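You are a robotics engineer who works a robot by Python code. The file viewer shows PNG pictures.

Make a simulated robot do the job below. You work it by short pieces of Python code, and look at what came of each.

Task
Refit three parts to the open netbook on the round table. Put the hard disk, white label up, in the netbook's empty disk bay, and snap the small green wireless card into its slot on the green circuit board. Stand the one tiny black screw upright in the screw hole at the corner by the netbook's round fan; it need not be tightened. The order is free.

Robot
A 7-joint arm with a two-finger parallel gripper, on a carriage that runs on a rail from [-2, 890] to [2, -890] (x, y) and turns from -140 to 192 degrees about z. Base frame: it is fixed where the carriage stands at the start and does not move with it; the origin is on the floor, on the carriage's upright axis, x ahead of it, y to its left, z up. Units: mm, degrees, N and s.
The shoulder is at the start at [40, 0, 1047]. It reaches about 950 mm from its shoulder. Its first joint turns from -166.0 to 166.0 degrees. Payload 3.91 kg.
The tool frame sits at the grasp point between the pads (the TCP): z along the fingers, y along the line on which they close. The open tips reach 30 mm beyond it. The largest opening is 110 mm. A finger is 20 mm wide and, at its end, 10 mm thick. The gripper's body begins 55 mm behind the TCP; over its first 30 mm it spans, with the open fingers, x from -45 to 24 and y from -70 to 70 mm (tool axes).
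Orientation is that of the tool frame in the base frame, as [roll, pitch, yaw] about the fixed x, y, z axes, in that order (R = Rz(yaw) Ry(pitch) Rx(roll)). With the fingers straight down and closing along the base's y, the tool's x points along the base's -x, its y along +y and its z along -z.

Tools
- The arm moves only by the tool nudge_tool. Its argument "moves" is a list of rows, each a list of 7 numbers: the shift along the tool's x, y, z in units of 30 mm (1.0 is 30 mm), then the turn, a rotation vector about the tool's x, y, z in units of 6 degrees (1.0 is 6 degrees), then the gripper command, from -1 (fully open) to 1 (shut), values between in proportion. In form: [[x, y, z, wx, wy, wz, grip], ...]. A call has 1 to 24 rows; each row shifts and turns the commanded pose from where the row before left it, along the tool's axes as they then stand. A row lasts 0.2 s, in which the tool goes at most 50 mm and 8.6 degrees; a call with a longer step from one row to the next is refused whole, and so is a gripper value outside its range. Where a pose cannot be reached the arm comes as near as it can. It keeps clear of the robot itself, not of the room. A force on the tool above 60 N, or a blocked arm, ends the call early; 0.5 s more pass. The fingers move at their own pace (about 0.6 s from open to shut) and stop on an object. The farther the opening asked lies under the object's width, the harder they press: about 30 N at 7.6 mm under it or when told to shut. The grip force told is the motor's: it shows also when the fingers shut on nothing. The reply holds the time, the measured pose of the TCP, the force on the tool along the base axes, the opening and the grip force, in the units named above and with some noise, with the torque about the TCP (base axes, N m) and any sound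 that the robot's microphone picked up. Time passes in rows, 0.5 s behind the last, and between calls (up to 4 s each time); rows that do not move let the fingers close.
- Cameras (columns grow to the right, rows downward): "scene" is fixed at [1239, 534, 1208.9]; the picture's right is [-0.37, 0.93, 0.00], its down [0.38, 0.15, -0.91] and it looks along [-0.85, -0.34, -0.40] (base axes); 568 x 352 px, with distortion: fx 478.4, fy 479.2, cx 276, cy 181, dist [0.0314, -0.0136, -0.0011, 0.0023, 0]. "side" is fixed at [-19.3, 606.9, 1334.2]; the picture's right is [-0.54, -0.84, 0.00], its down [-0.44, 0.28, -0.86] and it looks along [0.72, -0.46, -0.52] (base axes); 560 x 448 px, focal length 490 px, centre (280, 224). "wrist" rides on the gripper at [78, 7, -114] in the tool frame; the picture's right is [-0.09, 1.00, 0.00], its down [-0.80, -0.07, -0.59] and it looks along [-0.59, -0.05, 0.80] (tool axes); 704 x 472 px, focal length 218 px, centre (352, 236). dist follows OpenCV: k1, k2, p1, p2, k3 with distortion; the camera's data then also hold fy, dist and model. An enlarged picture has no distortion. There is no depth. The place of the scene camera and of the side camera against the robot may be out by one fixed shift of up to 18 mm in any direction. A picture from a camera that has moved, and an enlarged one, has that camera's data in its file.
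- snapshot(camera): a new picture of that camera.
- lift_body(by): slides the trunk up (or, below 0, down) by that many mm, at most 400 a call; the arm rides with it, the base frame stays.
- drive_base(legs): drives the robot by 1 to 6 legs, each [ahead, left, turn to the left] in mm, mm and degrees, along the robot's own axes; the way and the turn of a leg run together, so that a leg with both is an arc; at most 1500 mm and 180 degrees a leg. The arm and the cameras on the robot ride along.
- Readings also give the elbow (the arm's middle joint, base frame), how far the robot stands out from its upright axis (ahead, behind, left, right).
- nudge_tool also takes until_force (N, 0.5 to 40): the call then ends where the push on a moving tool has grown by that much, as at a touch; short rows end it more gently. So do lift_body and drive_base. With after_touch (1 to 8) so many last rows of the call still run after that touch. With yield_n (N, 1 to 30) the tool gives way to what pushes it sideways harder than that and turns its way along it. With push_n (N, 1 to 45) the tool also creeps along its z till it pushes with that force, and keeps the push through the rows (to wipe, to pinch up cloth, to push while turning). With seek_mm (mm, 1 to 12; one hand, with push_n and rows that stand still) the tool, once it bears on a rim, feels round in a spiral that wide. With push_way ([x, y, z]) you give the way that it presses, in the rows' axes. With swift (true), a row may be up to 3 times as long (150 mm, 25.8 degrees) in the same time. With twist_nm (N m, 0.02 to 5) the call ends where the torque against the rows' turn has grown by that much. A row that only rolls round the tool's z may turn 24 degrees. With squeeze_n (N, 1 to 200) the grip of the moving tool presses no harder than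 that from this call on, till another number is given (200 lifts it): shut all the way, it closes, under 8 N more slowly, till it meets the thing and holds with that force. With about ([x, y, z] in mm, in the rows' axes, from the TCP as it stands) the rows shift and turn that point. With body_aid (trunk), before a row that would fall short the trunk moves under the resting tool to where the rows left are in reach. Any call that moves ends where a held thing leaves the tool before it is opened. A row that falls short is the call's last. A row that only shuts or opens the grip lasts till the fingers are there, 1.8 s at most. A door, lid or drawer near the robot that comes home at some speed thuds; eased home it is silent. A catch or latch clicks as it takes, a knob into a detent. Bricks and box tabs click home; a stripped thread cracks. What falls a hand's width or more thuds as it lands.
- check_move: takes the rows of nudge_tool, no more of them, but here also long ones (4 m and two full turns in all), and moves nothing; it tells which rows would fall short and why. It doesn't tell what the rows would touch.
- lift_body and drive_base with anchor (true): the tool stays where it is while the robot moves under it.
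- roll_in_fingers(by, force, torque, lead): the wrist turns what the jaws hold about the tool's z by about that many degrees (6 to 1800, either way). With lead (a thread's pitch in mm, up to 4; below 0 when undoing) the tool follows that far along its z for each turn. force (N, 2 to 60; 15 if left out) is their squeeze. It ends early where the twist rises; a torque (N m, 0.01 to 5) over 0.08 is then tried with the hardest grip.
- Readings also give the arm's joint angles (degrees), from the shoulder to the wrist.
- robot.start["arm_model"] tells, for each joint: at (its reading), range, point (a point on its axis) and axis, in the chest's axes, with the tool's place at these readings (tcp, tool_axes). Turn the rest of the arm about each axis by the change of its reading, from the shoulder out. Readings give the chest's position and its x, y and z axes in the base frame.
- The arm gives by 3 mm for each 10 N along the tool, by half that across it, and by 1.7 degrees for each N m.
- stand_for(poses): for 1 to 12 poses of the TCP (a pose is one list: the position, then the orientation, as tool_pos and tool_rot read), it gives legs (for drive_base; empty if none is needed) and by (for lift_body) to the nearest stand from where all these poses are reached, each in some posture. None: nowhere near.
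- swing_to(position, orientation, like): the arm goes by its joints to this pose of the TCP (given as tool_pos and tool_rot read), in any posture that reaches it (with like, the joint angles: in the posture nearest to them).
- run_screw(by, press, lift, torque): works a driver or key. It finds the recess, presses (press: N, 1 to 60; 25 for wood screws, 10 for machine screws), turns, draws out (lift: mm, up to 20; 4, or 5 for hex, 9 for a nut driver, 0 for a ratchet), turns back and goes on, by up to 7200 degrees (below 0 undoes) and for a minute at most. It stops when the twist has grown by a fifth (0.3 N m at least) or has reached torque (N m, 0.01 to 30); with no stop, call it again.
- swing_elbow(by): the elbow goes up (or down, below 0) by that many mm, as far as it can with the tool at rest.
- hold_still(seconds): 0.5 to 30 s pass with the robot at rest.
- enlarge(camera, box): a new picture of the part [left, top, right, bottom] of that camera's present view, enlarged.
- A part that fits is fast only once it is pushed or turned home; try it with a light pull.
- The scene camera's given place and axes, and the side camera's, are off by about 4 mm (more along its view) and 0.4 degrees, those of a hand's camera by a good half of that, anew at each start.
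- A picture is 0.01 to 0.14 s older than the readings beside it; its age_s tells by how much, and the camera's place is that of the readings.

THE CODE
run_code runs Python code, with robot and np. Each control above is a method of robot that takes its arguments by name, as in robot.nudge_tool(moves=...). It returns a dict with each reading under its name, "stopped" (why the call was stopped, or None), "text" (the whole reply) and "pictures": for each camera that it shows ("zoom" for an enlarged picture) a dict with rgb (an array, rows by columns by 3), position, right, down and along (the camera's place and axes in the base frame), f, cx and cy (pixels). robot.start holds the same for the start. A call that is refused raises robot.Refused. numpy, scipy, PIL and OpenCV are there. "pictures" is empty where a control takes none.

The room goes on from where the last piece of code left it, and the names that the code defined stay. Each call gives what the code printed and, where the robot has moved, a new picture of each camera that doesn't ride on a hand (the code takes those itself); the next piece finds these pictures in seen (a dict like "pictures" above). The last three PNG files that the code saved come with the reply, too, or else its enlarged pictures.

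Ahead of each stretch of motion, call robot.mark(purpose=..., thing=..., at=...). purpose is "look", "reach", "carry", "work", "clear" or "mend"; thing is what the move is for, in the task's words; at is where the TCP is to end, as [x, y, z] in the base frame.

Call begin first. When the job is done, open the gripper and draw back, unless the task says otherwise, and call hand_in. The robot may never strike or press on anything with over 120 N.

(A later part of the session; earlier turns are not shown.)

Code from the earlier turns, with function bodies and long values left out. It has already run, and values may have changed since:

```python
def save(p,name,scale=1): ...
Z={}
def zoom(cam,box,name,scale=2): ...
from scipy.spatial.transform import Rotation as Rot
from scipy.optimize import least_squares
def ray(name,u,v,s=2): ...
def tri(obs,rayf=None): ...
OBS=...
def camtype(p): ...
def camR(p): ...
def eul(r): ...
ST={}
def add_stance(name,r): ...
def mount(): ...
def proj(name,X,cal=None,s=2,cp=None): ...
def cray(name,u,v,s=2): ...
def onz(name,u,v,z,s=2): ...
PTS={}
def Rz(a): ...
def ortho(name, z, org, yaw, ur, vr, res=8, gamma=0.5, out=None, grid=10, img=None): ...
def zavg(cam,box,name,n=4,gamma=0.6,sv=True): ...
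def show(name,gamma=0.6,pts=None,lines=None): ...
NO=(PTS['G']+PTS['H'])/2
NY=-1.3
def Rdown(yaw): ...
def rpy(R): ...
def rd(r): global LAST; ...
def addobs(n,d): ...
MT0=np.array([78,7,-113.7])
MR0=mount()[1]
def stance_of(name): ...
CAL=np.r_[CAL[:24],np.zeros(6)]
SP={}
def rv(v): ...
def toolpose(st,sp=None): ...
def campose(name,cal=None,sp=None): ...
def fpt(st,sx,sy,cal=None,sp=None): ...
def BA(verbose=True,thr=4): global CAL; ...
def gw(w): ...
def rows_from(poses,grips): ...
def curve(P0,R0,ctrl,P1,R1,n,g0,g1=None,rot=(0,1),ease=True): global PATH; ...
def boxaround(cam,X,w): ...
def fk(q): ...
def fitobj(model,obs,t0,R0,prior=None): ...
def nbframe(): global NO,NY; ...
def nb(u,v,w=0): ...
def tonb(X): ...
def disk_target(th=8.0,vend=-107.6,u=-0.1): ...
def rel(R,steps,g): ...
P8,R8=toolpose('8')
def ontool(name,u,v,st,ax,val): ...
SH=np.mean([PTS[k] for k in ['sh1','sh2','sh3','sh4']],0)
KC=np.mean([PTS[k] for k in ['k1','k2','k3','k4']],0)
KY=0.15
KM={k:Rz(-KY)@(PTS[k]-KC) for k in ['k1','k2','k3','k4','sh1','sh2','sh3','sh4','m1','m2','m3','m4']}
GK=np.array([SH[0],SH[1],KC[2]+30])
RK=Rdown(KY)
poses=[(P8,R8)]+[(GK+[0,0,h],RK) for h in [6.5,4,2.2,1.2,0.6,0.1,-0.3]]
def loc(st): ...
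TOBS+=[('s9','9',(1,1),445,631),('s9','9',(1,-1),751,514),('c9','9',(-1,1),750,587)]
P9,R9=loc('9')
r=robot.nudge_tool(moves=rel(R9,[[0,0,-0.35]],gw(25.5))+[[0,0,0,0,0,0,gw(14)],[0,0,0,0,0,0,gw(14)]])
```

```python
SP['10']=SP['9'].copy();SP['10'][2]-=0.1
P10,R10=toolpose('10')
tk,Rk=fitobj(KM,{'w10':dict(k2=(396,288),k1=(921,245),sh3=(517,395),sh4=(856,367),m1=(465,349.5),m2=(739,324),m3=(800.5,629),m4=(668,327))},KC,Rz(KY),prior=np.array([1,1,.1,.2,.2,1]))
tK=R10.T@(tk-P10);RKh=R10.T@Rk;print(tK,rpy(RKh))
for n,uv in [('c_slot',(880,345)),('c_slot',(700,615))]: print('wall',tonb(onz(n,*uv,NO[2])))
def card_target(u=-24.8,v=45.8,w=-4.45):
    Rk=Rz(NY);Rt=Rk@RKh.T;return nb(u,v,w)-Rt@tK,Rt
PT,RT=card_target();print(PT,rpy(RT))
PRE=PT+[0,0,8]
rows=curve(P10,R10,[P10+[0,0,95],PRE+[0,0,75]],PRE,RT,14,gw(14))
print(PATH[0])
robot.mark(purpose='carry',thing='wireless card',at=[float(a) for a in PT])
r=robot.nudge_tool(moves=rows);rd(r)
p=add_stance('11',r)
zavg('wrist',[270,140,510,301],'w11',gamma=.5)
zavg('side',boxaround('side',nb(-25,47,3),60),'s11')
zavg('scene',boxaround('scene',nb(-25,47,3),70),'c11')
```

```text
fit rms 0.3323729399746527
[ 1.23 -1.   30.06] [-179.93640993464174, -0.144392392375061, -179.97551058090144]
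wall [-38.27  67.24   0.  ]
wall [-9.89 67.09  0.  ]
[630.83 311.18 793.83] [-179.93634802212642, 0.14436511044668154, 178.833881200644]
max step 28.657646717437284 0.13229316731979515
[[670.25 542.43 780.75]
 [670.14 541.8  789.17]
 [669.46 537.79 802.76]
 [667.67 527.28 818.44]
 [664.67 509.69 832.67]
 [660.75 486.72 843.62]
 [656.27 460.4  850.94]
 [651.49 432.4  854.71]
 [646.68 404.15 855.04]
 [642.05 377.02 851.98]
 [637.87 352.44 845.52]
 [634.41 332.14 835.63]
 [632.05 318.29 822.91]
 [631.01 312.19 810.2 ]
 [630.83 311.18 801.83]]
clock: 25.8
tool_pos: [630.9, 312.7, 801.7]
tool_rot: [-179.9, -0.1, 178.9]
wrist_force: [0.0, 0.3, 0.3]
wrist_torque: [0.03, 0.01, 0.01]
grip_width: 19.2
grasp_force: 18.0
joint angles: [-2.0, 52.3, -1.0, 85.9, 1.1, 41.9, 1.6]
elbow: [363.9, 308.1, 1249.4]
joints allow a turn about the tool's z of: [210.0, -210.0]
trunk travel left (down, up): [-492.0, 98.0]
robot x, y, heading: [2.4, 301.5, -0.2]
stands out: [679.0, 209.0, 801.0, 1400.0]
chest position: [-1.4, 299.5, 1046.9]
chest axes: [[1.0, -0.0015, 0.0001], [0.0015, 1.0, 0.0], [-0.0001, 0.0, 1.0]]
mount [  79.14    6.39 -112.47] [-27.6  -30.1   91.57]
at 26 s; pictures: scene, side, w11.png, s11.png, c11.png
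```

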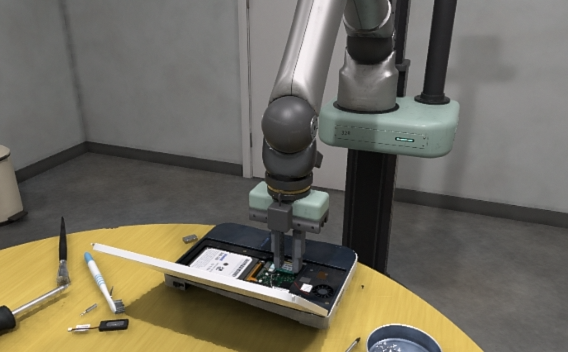

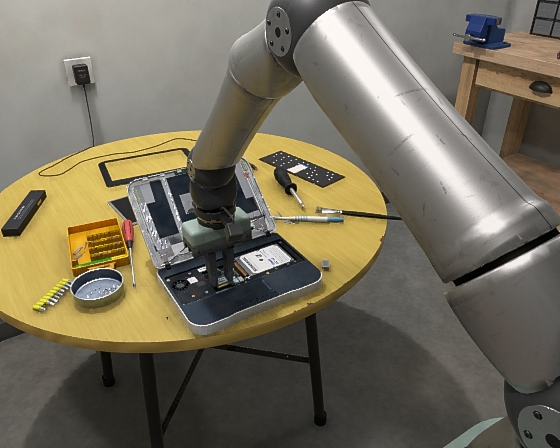

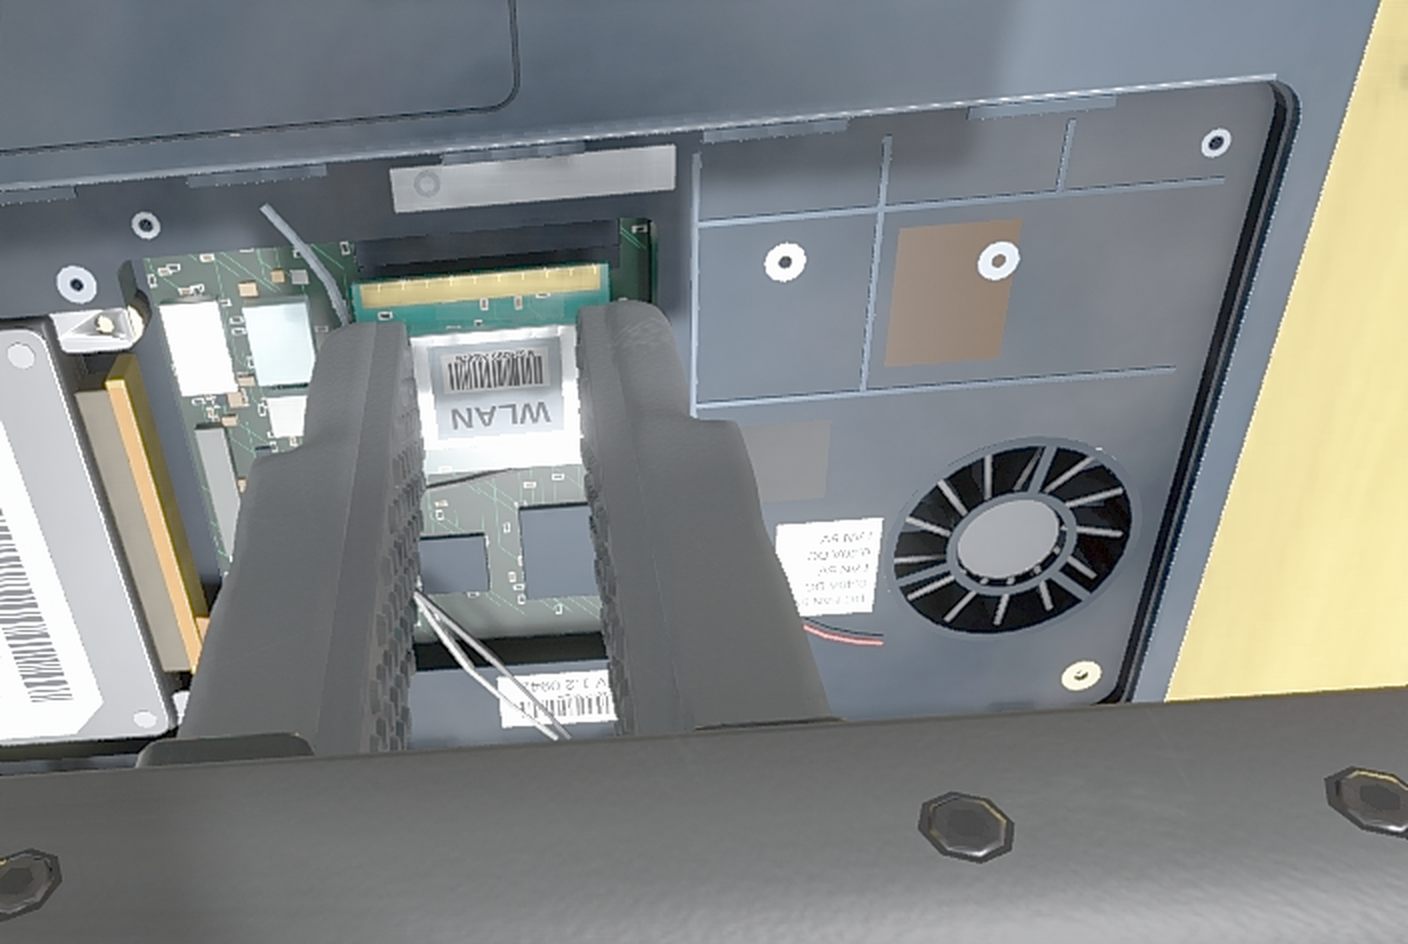

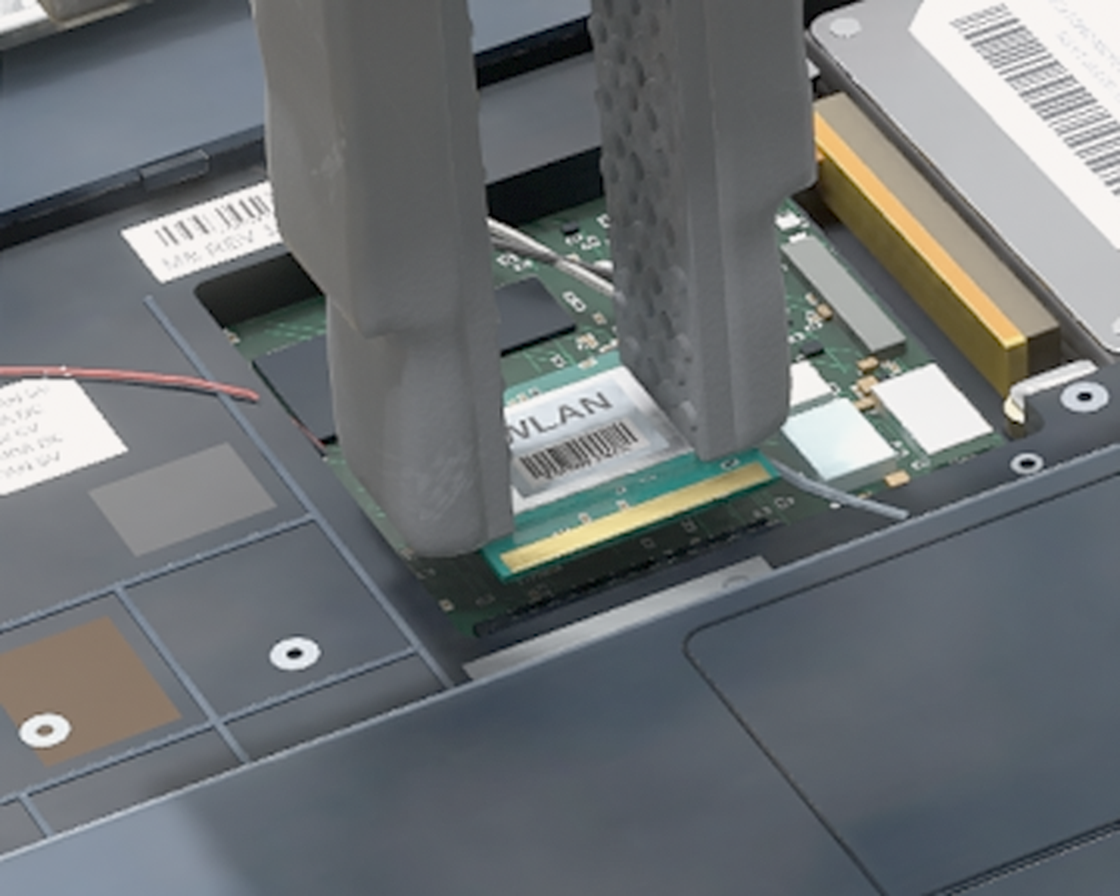

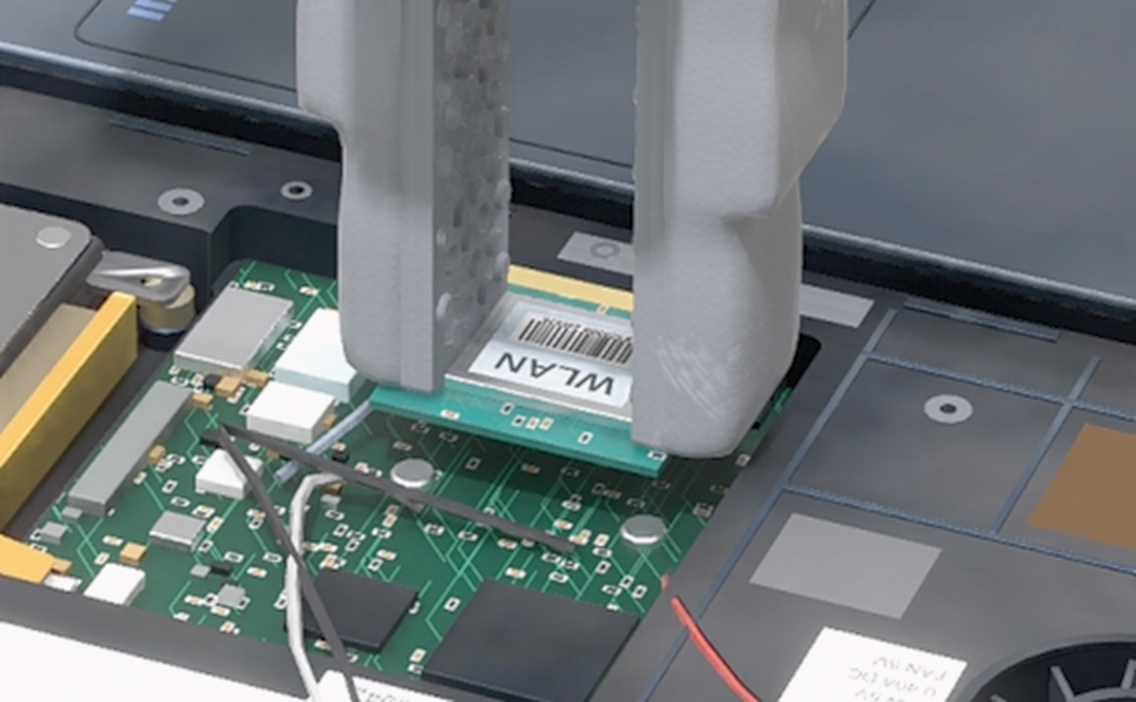

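```python
addobs('w11',dict(E=(77,284.5),F=(146,225),K=(785.5,262),J=(998,261),L=(1216,142.5),hole=(1081.5,675)))
addobs('s11',dict(K=(294.5,653.5),J=(45,730),E=(1085,397),F=(1026.5,464)))
addobs('c11',dict(K=(948,408.5),E=(181,201),F=(296,190),post1=(643,528),post2=(412,471)))
TOBS+=[('s11','11',(1,1),514,533),('s11','11',(1,-1),698,462),('c11','11',(-1,-1),434,393),('c11','11',(-1,1),632,441)]
BA(verbose=['hole','post1','post2'],thr=3.5);nbframe()
P11,R11=toolpose('11');print(rpy(R11))
obs={'w11':dict(k2=(352,286),k1=(608,264),m1=(386,316),m2=(518,302),m4=(484,304)),'s11':dict(k1=(501,578),k2=(777,471),m1=(729,464),m2=(585,519),m4=(623,505)),'c11':dict(m3=(585,438),k4=(370,397),k3=(658,468))}
tk,Rk=fitobj(KM,obs,P11+R11@tK,R11@RKh,prior=np.array([1,1,1,.1,.1,.3]))
print('card',tonb(tk),tonb(P11+R11@tK),rpy(Rz(-NY)@Rk),'finger outer',tonb(P11+R11@[0,19.6,30]))
for k in ['post1','post2','hole']: print(k,tonb(PTS[k]))
zavg('wrist',[310,150,427,228],'w11b',gamma=.45,sv=False);_=ortho('w11b',NO[2]-3.3,NO,NY,(-52,-20),(15,80),res=18,out='o1.png',grid=5,gamma=.45)
zavg('wrist',[405,210,522,288],'w11h',gamma=.5,sv=False);_=ortho('w11h',NO[2],NO,NY,(10,50),(105,150),res=22,out='o2.png',grid=5,gamma=.5)
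_=ortho('c_hole',NO[2],NO,NY,(10,50),(105,150),res=22,out='o3.png',grid=5,gamma=.5)
```

```text
st 0 [ 440.05 -145.13 1040.42] [-0.65  0.67 -0.28 -0.04  0.02  0.07] [0.33 0.32 0.3 ]
st 1 [ 439.11  153.31 1040.52] [ 0.61 -0.59 -0.68 -0.03  0.07  0.08] [0.28 0.24 0.28]
st 2 [678.02  33.84 803.83] [-0.38  0.84  0.23  0.12 -0.01  0.09] [0.23 0.23 0.23]
st 3 [685.    62.72 785.42] [ 0.4  -0.28 -0.48 -0.04 -0.09 -0.01] [0.23 0.22 0.25]
st 4 [684.81  62.87 786.71] [ 0.21  0.07  0.31 -0.01  0.01 -0.  ] [0.51 0.51 0.51]
st 5 [652.4  230.52 819.61] [-0.6   1.12  0.11  0.04 -0.02 -0.14] [0.2  0.2  0.25]
st 6 [653.53 230.92 804.62] [-0.57 -0.08 -0.18 -0.01 -0.01  0.01] [0.21 0.2  0.28]
st 7 [653.8  230.7  804.13] [-0.4  -0.1  -0.27  0.07 -0.07  0.05] [0.2  0.19 0.23]
st 8 [668.83 542.43 789.96] [ 0.53  0.03  0.36 -0.05 -0.04  0.02] [0.26 0.27 0.25]
st 9 [670.3  542.05 781.05] [ 1.    0.45 -0.75  0.    0.04 -0.  ] [0.26 0.27 0.25]
st 10 [670.17 542.42 780.48] [ 0.97  0.32 -1.12  0.    0.03 -0.  ] [0.51 0.51 0.51]
st 11 [630.34 311.57 801.3 ] [-0.56 -1.13 -0.4  -0.04 -0.02 -0.05] [0.2  0.2  0.22]
hole [689.08 392.25 768.34] [0.23 0.22 0.37]
post1 [641.27 323.24 762.79] [0.23 0.2  0.37]
post2 [640.69 299.16 762.73] [0.22 0.2  0.37]
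cost 112.65046496052803 n 308
[ -0.76   1.4    0.43   0.05  -0.24   0.02   0.67   0.29  -5.01  -0.2    0.09   0.26  -2.4   -0.32   5.09   0.04   0.04   0.18 -10.03  -1.85  -5.94   9.58
   0.83  29.94  -0.31   0.03   0.62  -0.06  -0.04   0.1 ]
((1, -1), 's_f0', array([-3.56,  0.98]))
((1, 1), 's_f2', array([-0.27, -4.6 ]))
((1, -1), 'c_f2', array([ 0.06, -3.84]))
((1, -1), 's11', array([7.57, 0.16]))
NO [653.47 263.95 768.23] NY -1.1806754254566476 scale 1.0038393128665128
[-179.86467277854803, -0.0776412095772876, 178.85006645350242]
fit rms 1.2995230861182352
card [-25.36  46.08   2.81] [-25.37  46.06   3.02] [-0.14860120041134992, 0.1268986614382311, 0.05951011631289048] finger outer [-24.15  66.66   3.03]
post1 [-13.42  59.03  -5.44]
post2 [-13.5   34.95  -5.5 ]
hole [ 32.96 129.     0.11]
at 26 s; pictures: o1.png, o2.png, o3.png
```

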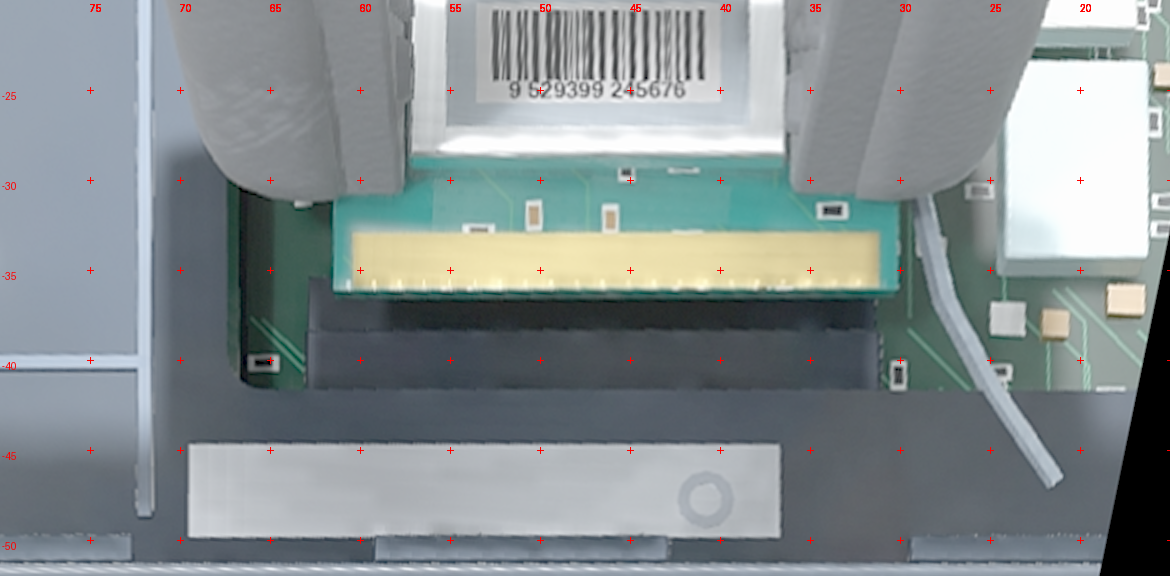

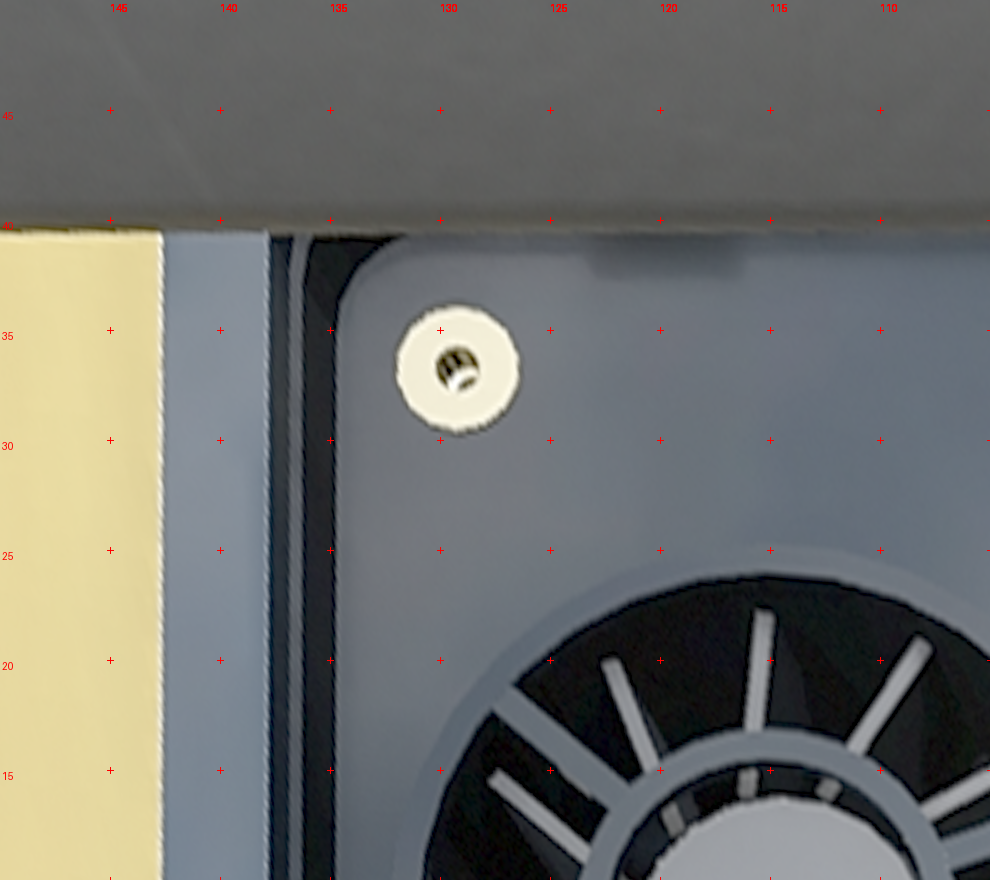

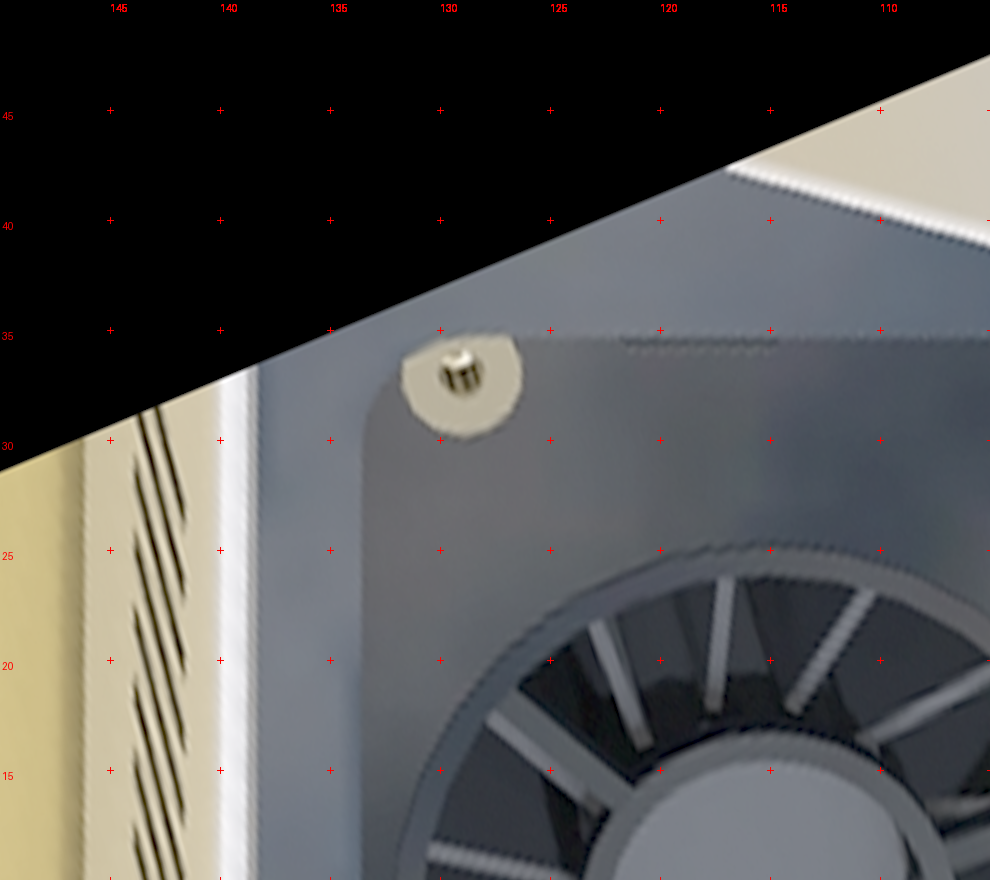

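```python
TOBS=[t for t in TOBS if not (t[0]=='s11' and t[2]==(1,-1))]
rows=rel(R11,[[0.8,-0.05,-1.5],[0,0,-2],[0,0,-1.5],[0,0,-1],[0,0,-.7],[0,0,-.5],[0,0,-.5],[0,0,-.4],[0,0,-.4]],gw(14))
r=robot.nudge_tool(moves=rows,until_force=4);rd(r)
p=add_stance('12',r)
zavg('wrist',[270,140,510,301],'w12',gamma=.5)
zavg('scene',boxaround('scene',nb(-25,47,3),70),'c12')
```

```text
clock: 27.5
tool_pos: [632.7, 310.3, 798.1]
tool_rot: [-179.9, -0.1, 178.9]
wrist_force: [0.5, -0.3, 1.4]
wrist_torque: [0.01, -0.02, 0.03]
grip_width: 19.2
grasp_force: 17.4
joint angles: [-1.9, 52.8, -1.1, 85.5, 1.1, 41.8, 1.6]
elbow: [365.1, 310.0, 1246.9]
joints allow a turn about the tool's z of: [210.0, -210.0]
trunk travel left (down, up): [-492.0, 98.0]
robot x, y, heading: [2.5, 301.5, -0.2]
stands out: [680.0, 209.0, 801.0, 1400.0]
chest position: [-1.4, 299.5, 1046.9]
chest axes: [[1.0, -0.0015, 0.0], [0.0015, 1.0, 0.0], [0.0, 0.0, 1.0]]
stopped in row 6: the force on the tool changed by as much as was asked; the commanded pose now lies on the row's line, as far along as the tool got
mount [  78.08    8.61 -112.38] [-27.56 -30.32  91.43]
at 27 s; pictures: scene, side, w12.png, c12.png
```

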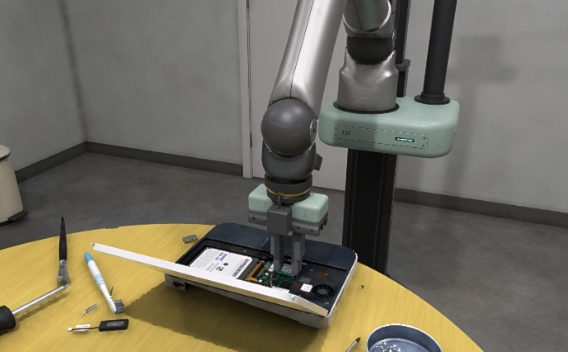

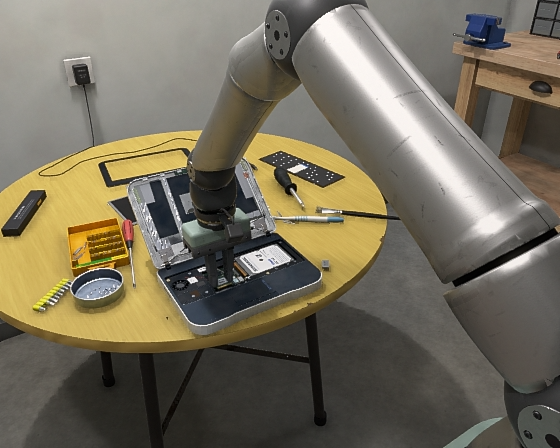

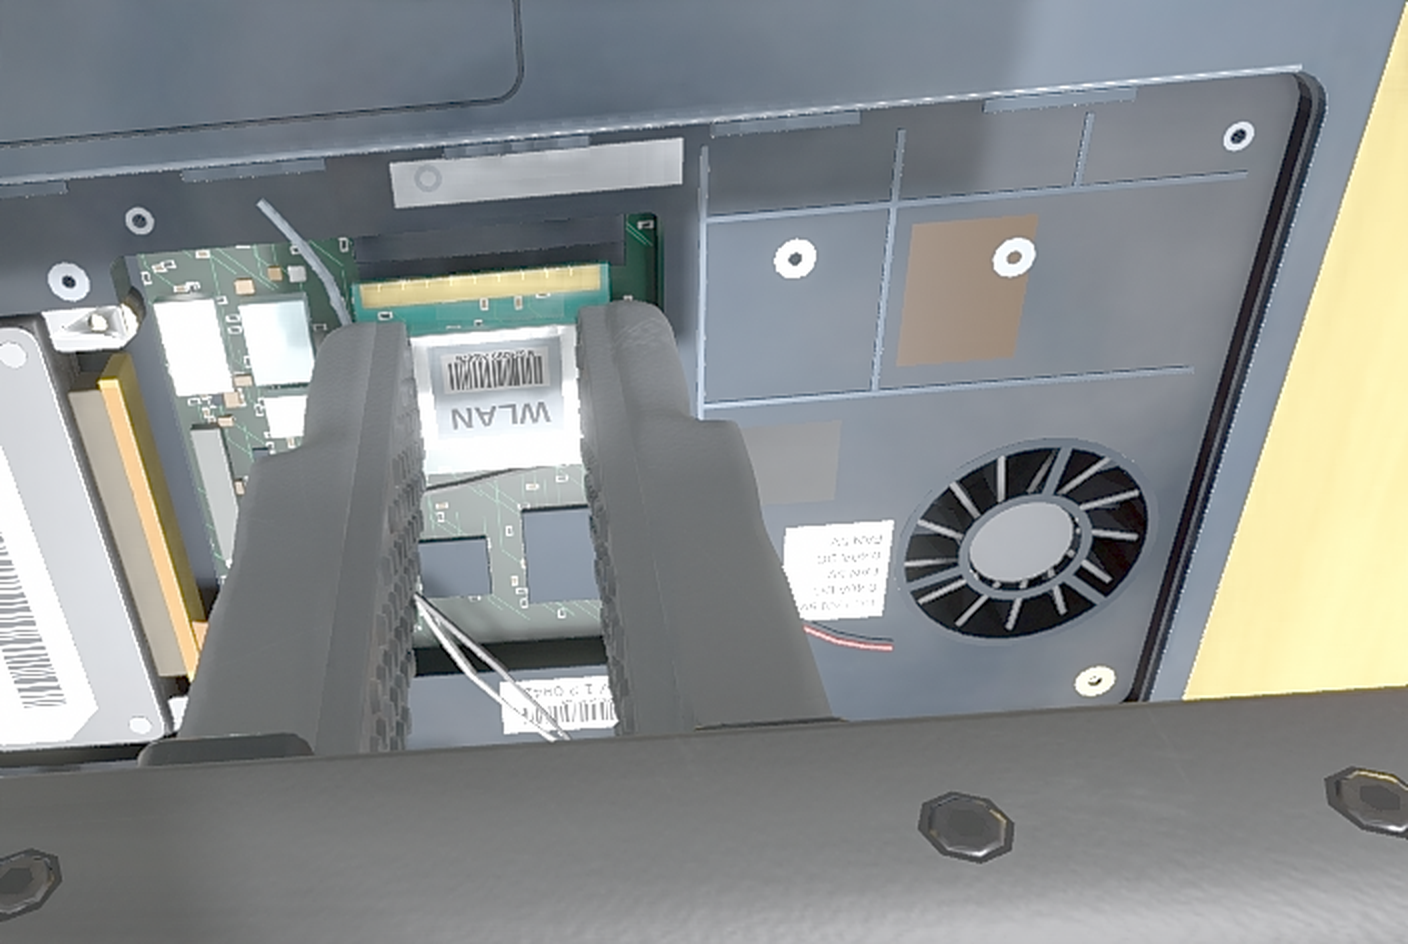

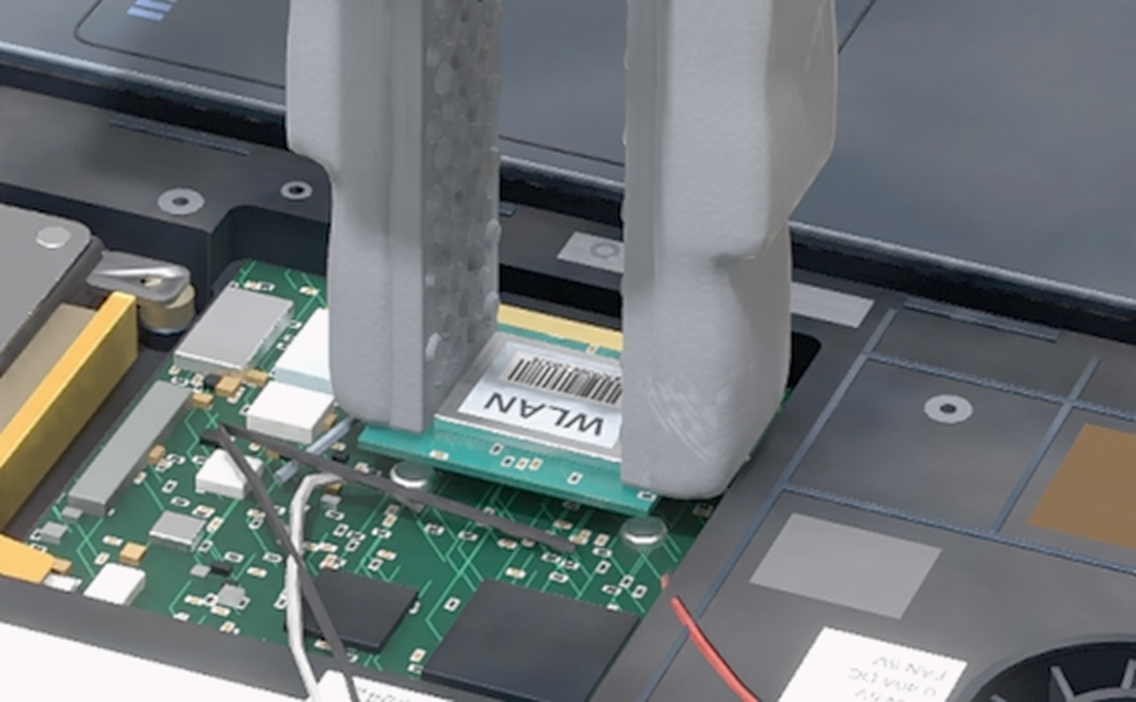

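```python
addobs('w12',dict(E=(69,281.5),F=(139.5,220.5),K=(795,259),J=(1014,257),L=(1238.5,135.5),hole=(1095,681)))
TOBS+=[('c12','12',(-1,-1),424,431),('c12','12',(-1,1),621,481)]
P12,R12=loc('12')
print('card',tonb(P12+R12@tK),'finger outer(10)',tonb(P12+R12@[0,19.6,30]),tonb(P12+R12@[0,-19.6,30]))
```

```text
loc 12 [632.13 311.11 797.95] [-179.82   -0.05  178.86] rms 0.5609502927856225 max 1.2372392648809978
card [-23.56  45.62  -0.34] finger outer(10) [-22.34  66.22  -0.34] [-22.32  27.02  -0.22]
at 27 s; pictures: none, as the robot has not moved
```

```python
def card_pose(th,u,vr,wr):
    Rk=Rz(NY)@rv([th,0,0]);tk=nb(u,vr,wr)-Rk@[0,-15,-1.0];Rt=Rk@RKh.T;return tk-Rt@tK,Rt
poses=[(P12,R12)]
for th,u,vr,wr in [(1.2,-23.9,30.9,-1.3),(3.2,-24.4,31.5,-2.4),(5.2,-24.5,32.0,-3.6),(6.8,-24.5,32.05,-4.5),(7.8,-24.5,32.05,-5.1),(7.8,-24.5,32.05,-5.35)]:
    poses.append(card_pose(th,u,vr,wr));P,R=poses[-1];print(tonb(P+R@[0,19.3,30]),tonb(P+R@[0,-21,30]))
robot.mark(purpose='carry',thing='wireless card',at=[float(a) for a in poses[-1][0]])
r=robot.nudge_tool(moves=rows_from(poses,[gw(14)]*6),until_force=4);rd(r)
p=add_stance('13',r)
zavg('wrist',[270,140,510,301],'w13',gamma=.5)
zavg('scene',boxaround('scene',nb(-25,47,3),70),'c13')
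```

```text
[-22.68  66.17   0.48] [-22.66  25.88  -0.32]
[-23.18  66.69   0.61] [-23.16  26.45  -1.59]
[-23.28  67.06   0.64] [-23.26  26.92  -2.97]
[-23.28  66.98   0.71] [-23.26  26.96  -4.01]
[-23.28  66.88   0.72] [-23.26  26.95  -4.7 ]
[-23.28  66.88   0.47] [-23.26  26.95  -4.95]
clock: 28.9
tool_pos: [631.1, 308.6, 799.0]
tool_rot: [175.7, 0.4, 178.9]
wrist_force: [1.0, -1.8, 2.9]
wrist_torque: [-0.06, 0.02, 0.0]
grip_width: 19.2
grasp_force: 17.9
joint angles: [2.3, 52.4, 2.6, 86.2, 3.6, 41.1, -2.5]
elbow: [363.2, 288.0, 1246.3]
joints allow a turn about the tool's z of: [210.0, -210.0]
trunk travel left (down, up): [-492.0, 98.0]
robot x, y, heading: [2.5, 301.5, -0.2]
stands out: [679.0, 209.0, 801.0, 1400.0]
chest position: [-1.4, 299.5, 1046.9]
chest axes: [[1.0, -0.0015, 0.0001], [0.0015, 1.0, 0.0], [-0.0001, 0.0, 1.0]]
stopped in row 4: the force on the tool changed by as much as was asked; the commanded pose now lies on the row's line, as far along as the tool got
mount [  78.2     7.06 -112.74] [-27.85 -29.92  91.43]
at 29 s; pictures: scene, side, w13.png, c13.png
```

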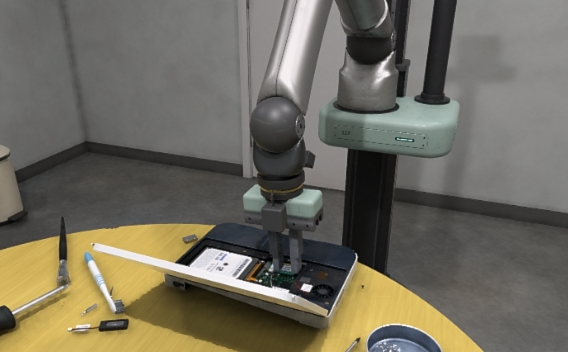

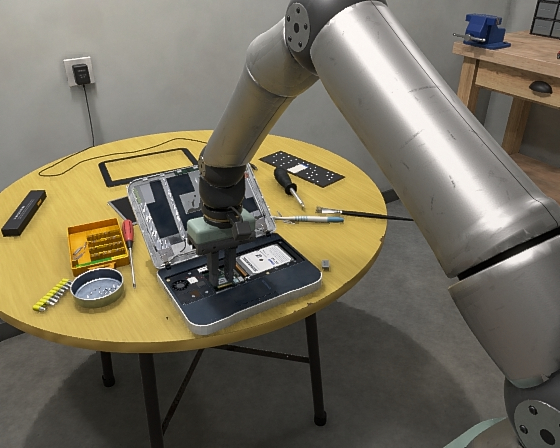

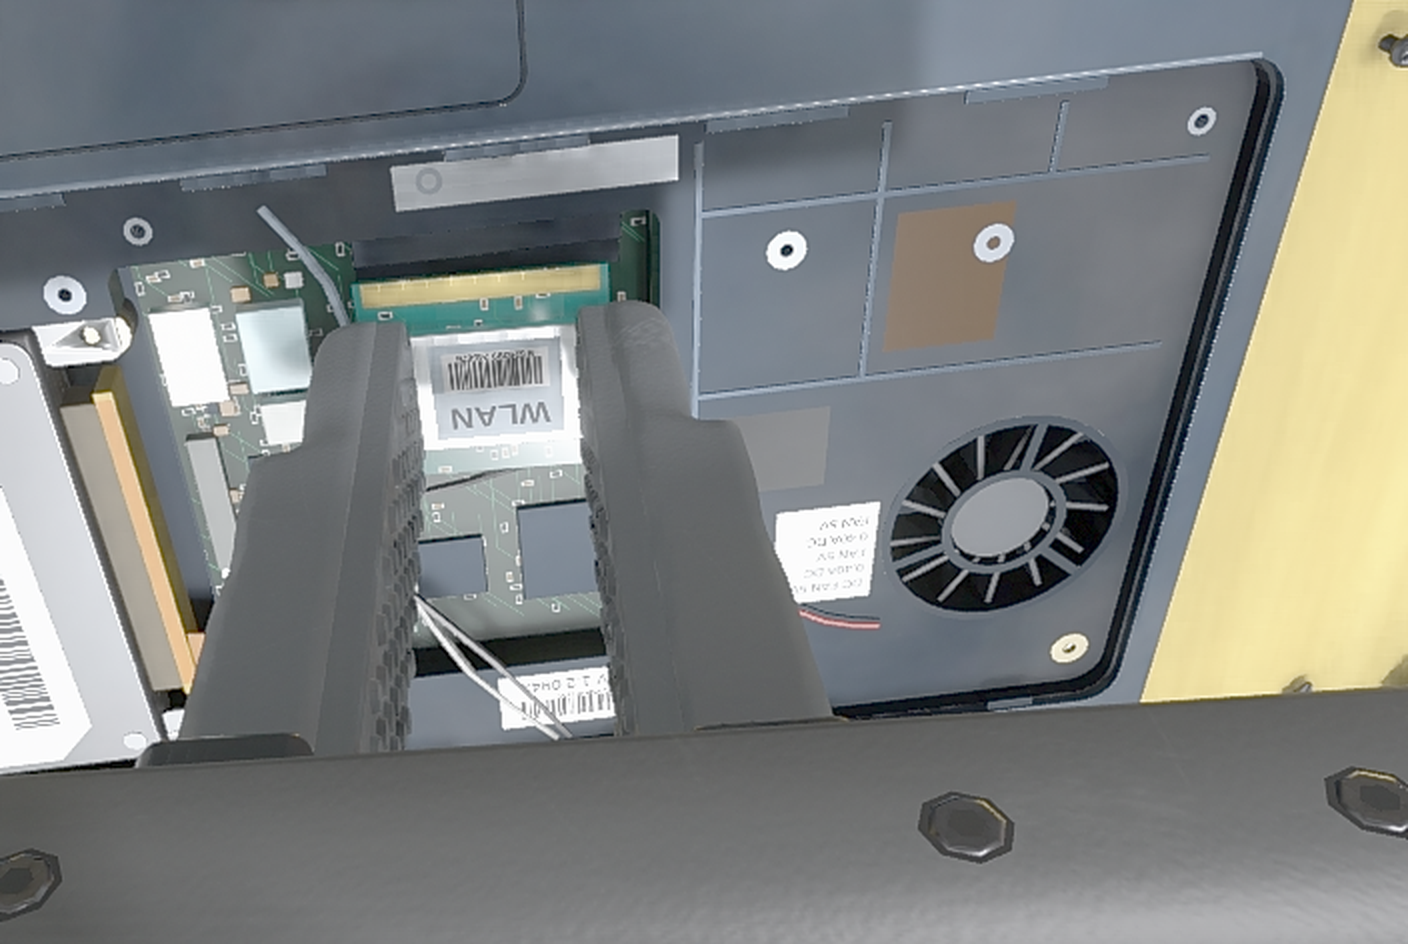

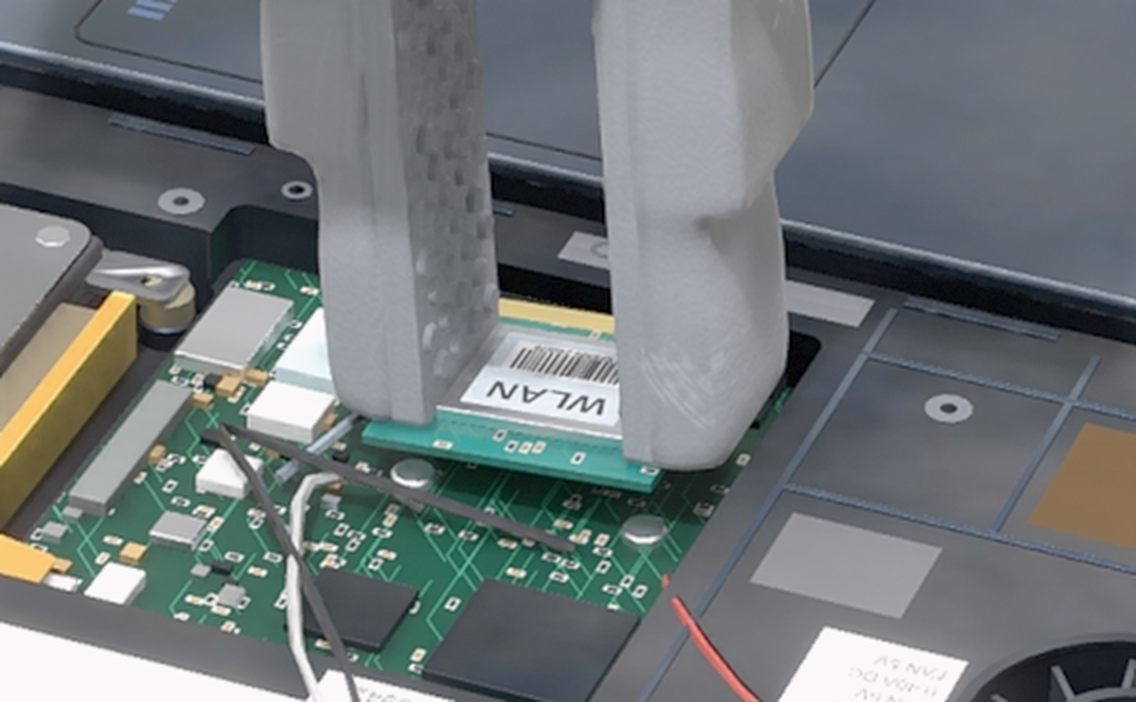

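```python
addobs('w13',dict(E=(65,295),F=(137.5,231),K=(786.5,250),J=(993.5,243),L=(1201.5,120.5),hole=(1069,648)))
TOBS+=[('c13','13',(-1,-1),425,425),('c13','13',(-1,1),624,459)]
P13,R13=loc('13')
for P,R in [(P12,R12),(P13,R13)]:
    print('card',tonb(P+R@tK),'fingers',tonb(P+R@[0,19.6,30]),tonb(P+R@[0,-19.6,30]),'card right edge',tonb(P+R@(tK+RKh@[0,-15,-1])))
# blue wire: intersect curves from two views
def curve3d(n1,pts1,n2,pts2):
    pts2=np.array(pts2,float);t=np.linspace(0,len(pts2)-1,300);q=np.c_[np.interp(t,range(len(pts2)),pts2[:,0]),np.interp(t,range(len(pts2)),pts2[:,1])]
    for uv in pts1:
        c=[tri([(n1,*uv),(n2,*b)],cray) for b in q];X,e=min(c,key=lambda a:a[1][0]);print(tonb(X),e)
print('blue');curve3d('w7_brd',[(676,359),(760,388),(830,408),(900,416),(970,415),(1040,411),(1100,403),(1170,378),(1244,344)],'w_nb',[(611,474),(640,458),(668,435),(688,412),(698,388),(703,362),(700,343)])
print('black');curve3d('w7_brd',[(730,292),(705,360),(684,428),(697,510),(716,588)],'s_fan',[(975,275),(930,277),(885,283),(820,318),(745,362)])
zavg('side',boxaround('side',nb(-25,40,0),45),'s13')
zavg('wrist',[280,150,397,228],'w13b',gamma=.6)
zavg('scene',boxaround('scene',nb(-22,35,0),40),'c13b')
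```

```text
loc 13 [631.26 308.75 799.12] [175.58   0.45 178.98] rms 0.5122373930354798 max 1.6016580869219545
card [-23.56  45.62  -0.34] fingers [-22.34  66.22  -0.34] [-22.32  27.02  -0.22] card right edge [-23.56  30.62  -1.31]
card [-24.12  45.66   0.84] fingers [-22.96  66.19   2.49] [-22.83  27.11  -0.53] card right edge [-24.07  30.78  -1.33]
blue
[-5.86 24.93 -4.92] [0.41 0.41]
[-11.89  22.93   0.02] [0.01 0.01]
[-16.9   23.27   2.26] [0. 0.]
[-25.74  52.31 -22.28] [0. 0.]
[-30.1   41.64 -12.34] [0.01 0.01]
[-34.17  33.16  -4.7 ] [0.01 0.01]
[-32.58   5.63  19.4 ] [0. 0.]
[-42.89  25.93  -0.65] [0. 0.]
[-36.48 -14.68  33.85] [0.01 0.01]
black
[-10.02  15.56  -2.95] [0.09 0.09]
[-7.95 21.72 -2.13] [0. 0.]
[-6.06 28.71 -1.69] [0.01 0.01]
[-6.75 40.69 -3.41] [0.01 0.01]
[-8.05 53.45 -5.39] [0.01 0.01]
at 29 s; pictures: s13.png, w13b.png, c13b.png
```

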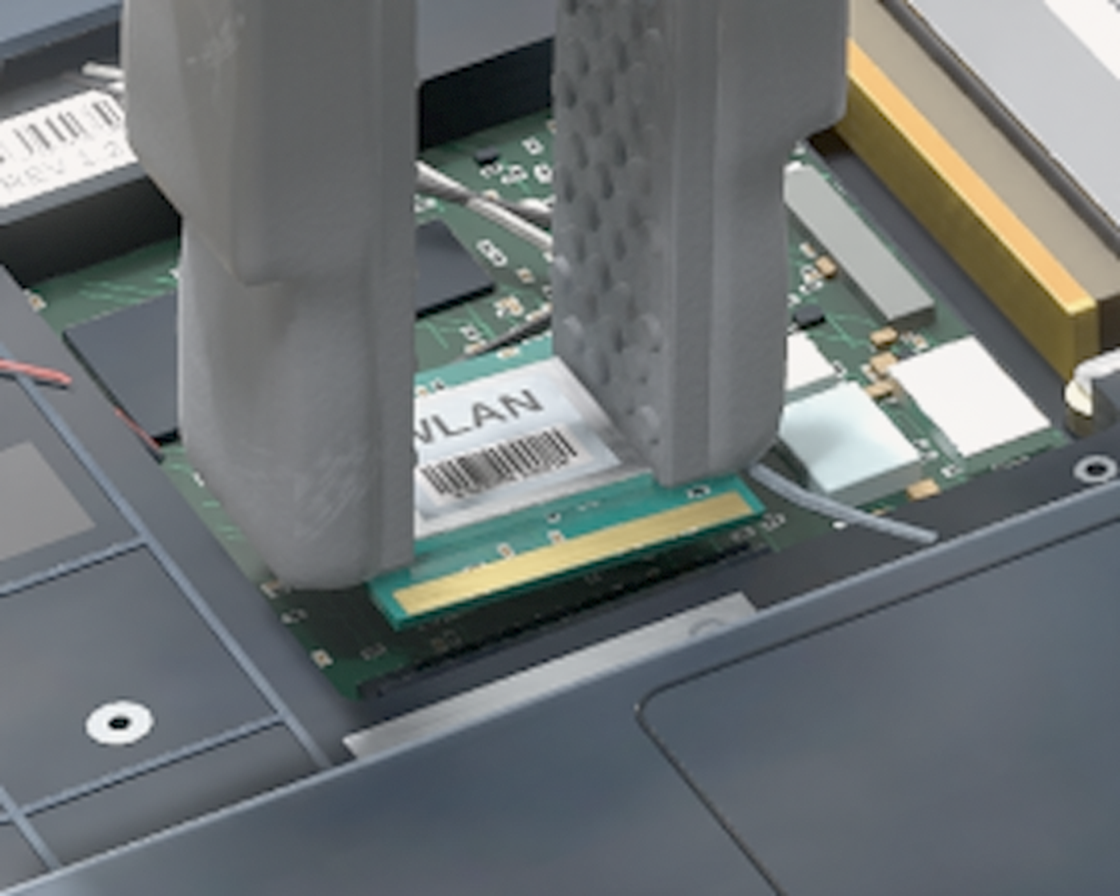

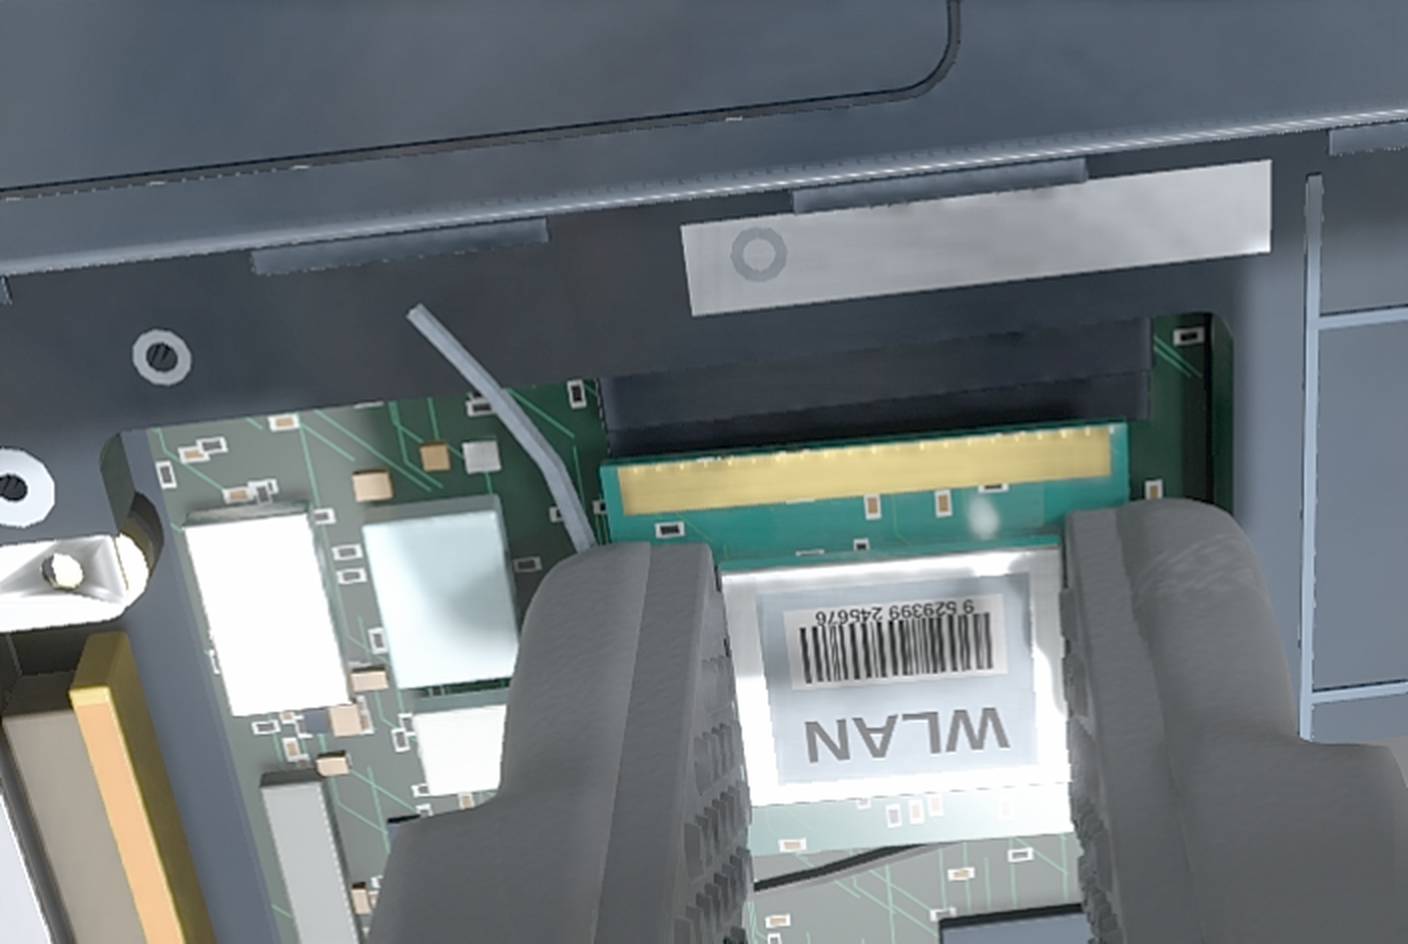

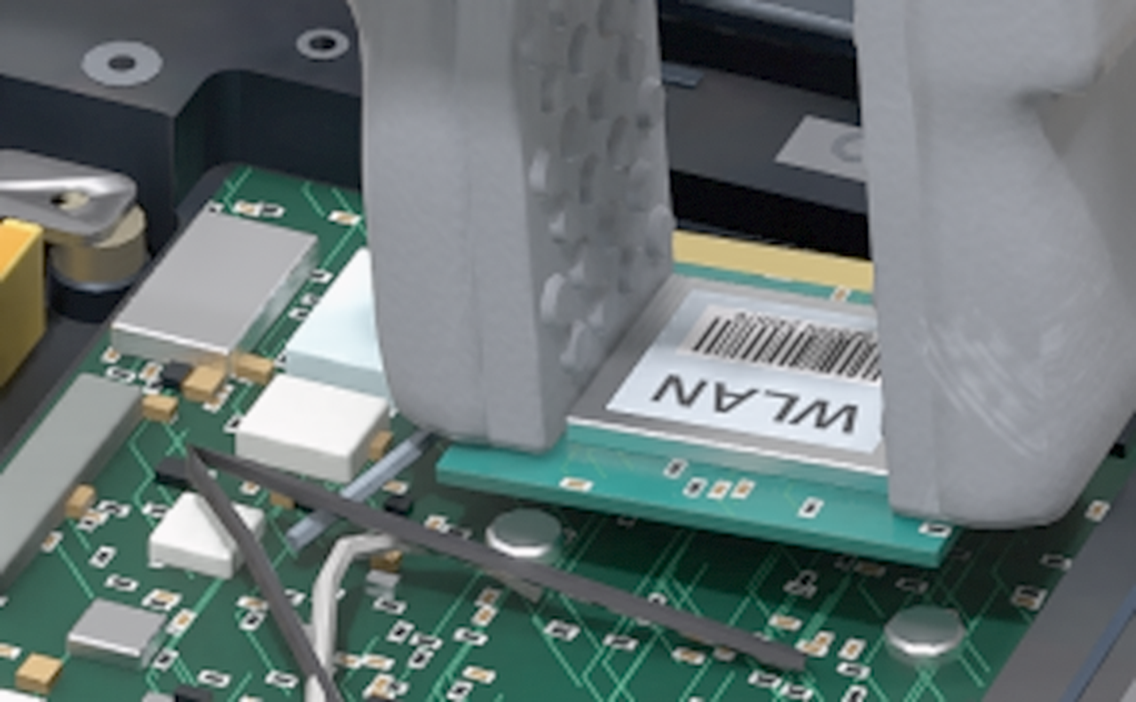

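```python
wp=[(676,359),(760,388),(830,408),(900,416),(970,415),(1010,413),(1040,411),(1070,407),(1100,403),(1170,378),(1244,344)]
print('blue, scene');curve3d('w7_brd',wp,'c_fan',[(246,288),(280,260),(318,230),(340,202),(356,172),(363,146),(358,122),(352,96)])
print('blue, side');curve3d('w7_brd',wp,'s_fan',[(917,286),(917,310),(924,335),(940,358),(965,378),(995,392),(1052,405)])
for P,R in [(P12,R12),(P13,R13)]:
    print([tonb(P+R@[x,y,30]) for x in (10,-10) for y in (-17,-19.6)])
```

```text
blue, scene
[-6.06 24.18 -4.4 ] [0.36 0.36]
[-12.11  26.45  -3.19] [0. 0.]
[-17.39  28.4   -2.36] [0. 0.]
[-22.74  29.34  -1.84] [0.01 0.01]
[-28.07  29.4   -1.47] [0. 0.]
[-31.08  29.2   -1.22] [0.02 0.02]
[-33.33  28.97  -0.97] [0. 0.]
[-35.55  28.47  -0.7 ] [0.01 0.01]
[-37.74  27.99  -0.48] [0.01 0.01]
[-42.71  25.23  -0.01] [0. 0.]
[-47.94  22.25  -0.16] [0.01 0.01]
blue, side
[-5.89 23.62 -4.36] [0.11 0.11]
[-12.11  26.54  -3.27] [0.01 0.01]
[-17.39  28.42  -2.36] [0.01 0.01]
[-22.76  29.54  -2.02] [0. 0.]
[-28.12  29.76  -1.77] [0.02 0.02]
[-31.13  29.51  -1.46] [0.01 0.01]
[-33.39  29.3   -1.25] [0.01 0.01]
[-35.6   28.76  -0.96] [0.01 0.01]
[-37.79  28.16  -0.63] [0. 0.]
[-42.76  25.53  -0.25] [0.04 0.04]
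[-47.85  21.93   0.1 ] [0.01 0.01]
[array([-32.32,  29.61,  -0.22]), array([-32.32,  27.01,  -0.21]), array([-12.32,  29.63,  -0.23]), array([-12.32,  27.03,  -0.23])]
[array([-32.84,  29.68,  -0.4 ]), array([-32.83,  27.08,  -0.6 ]), array([-12.84,  29.73,  -0.25]), array([-12.83,  27.14,  -0.45])]
at 29 s; pictures: none, as the robot has not moved
```

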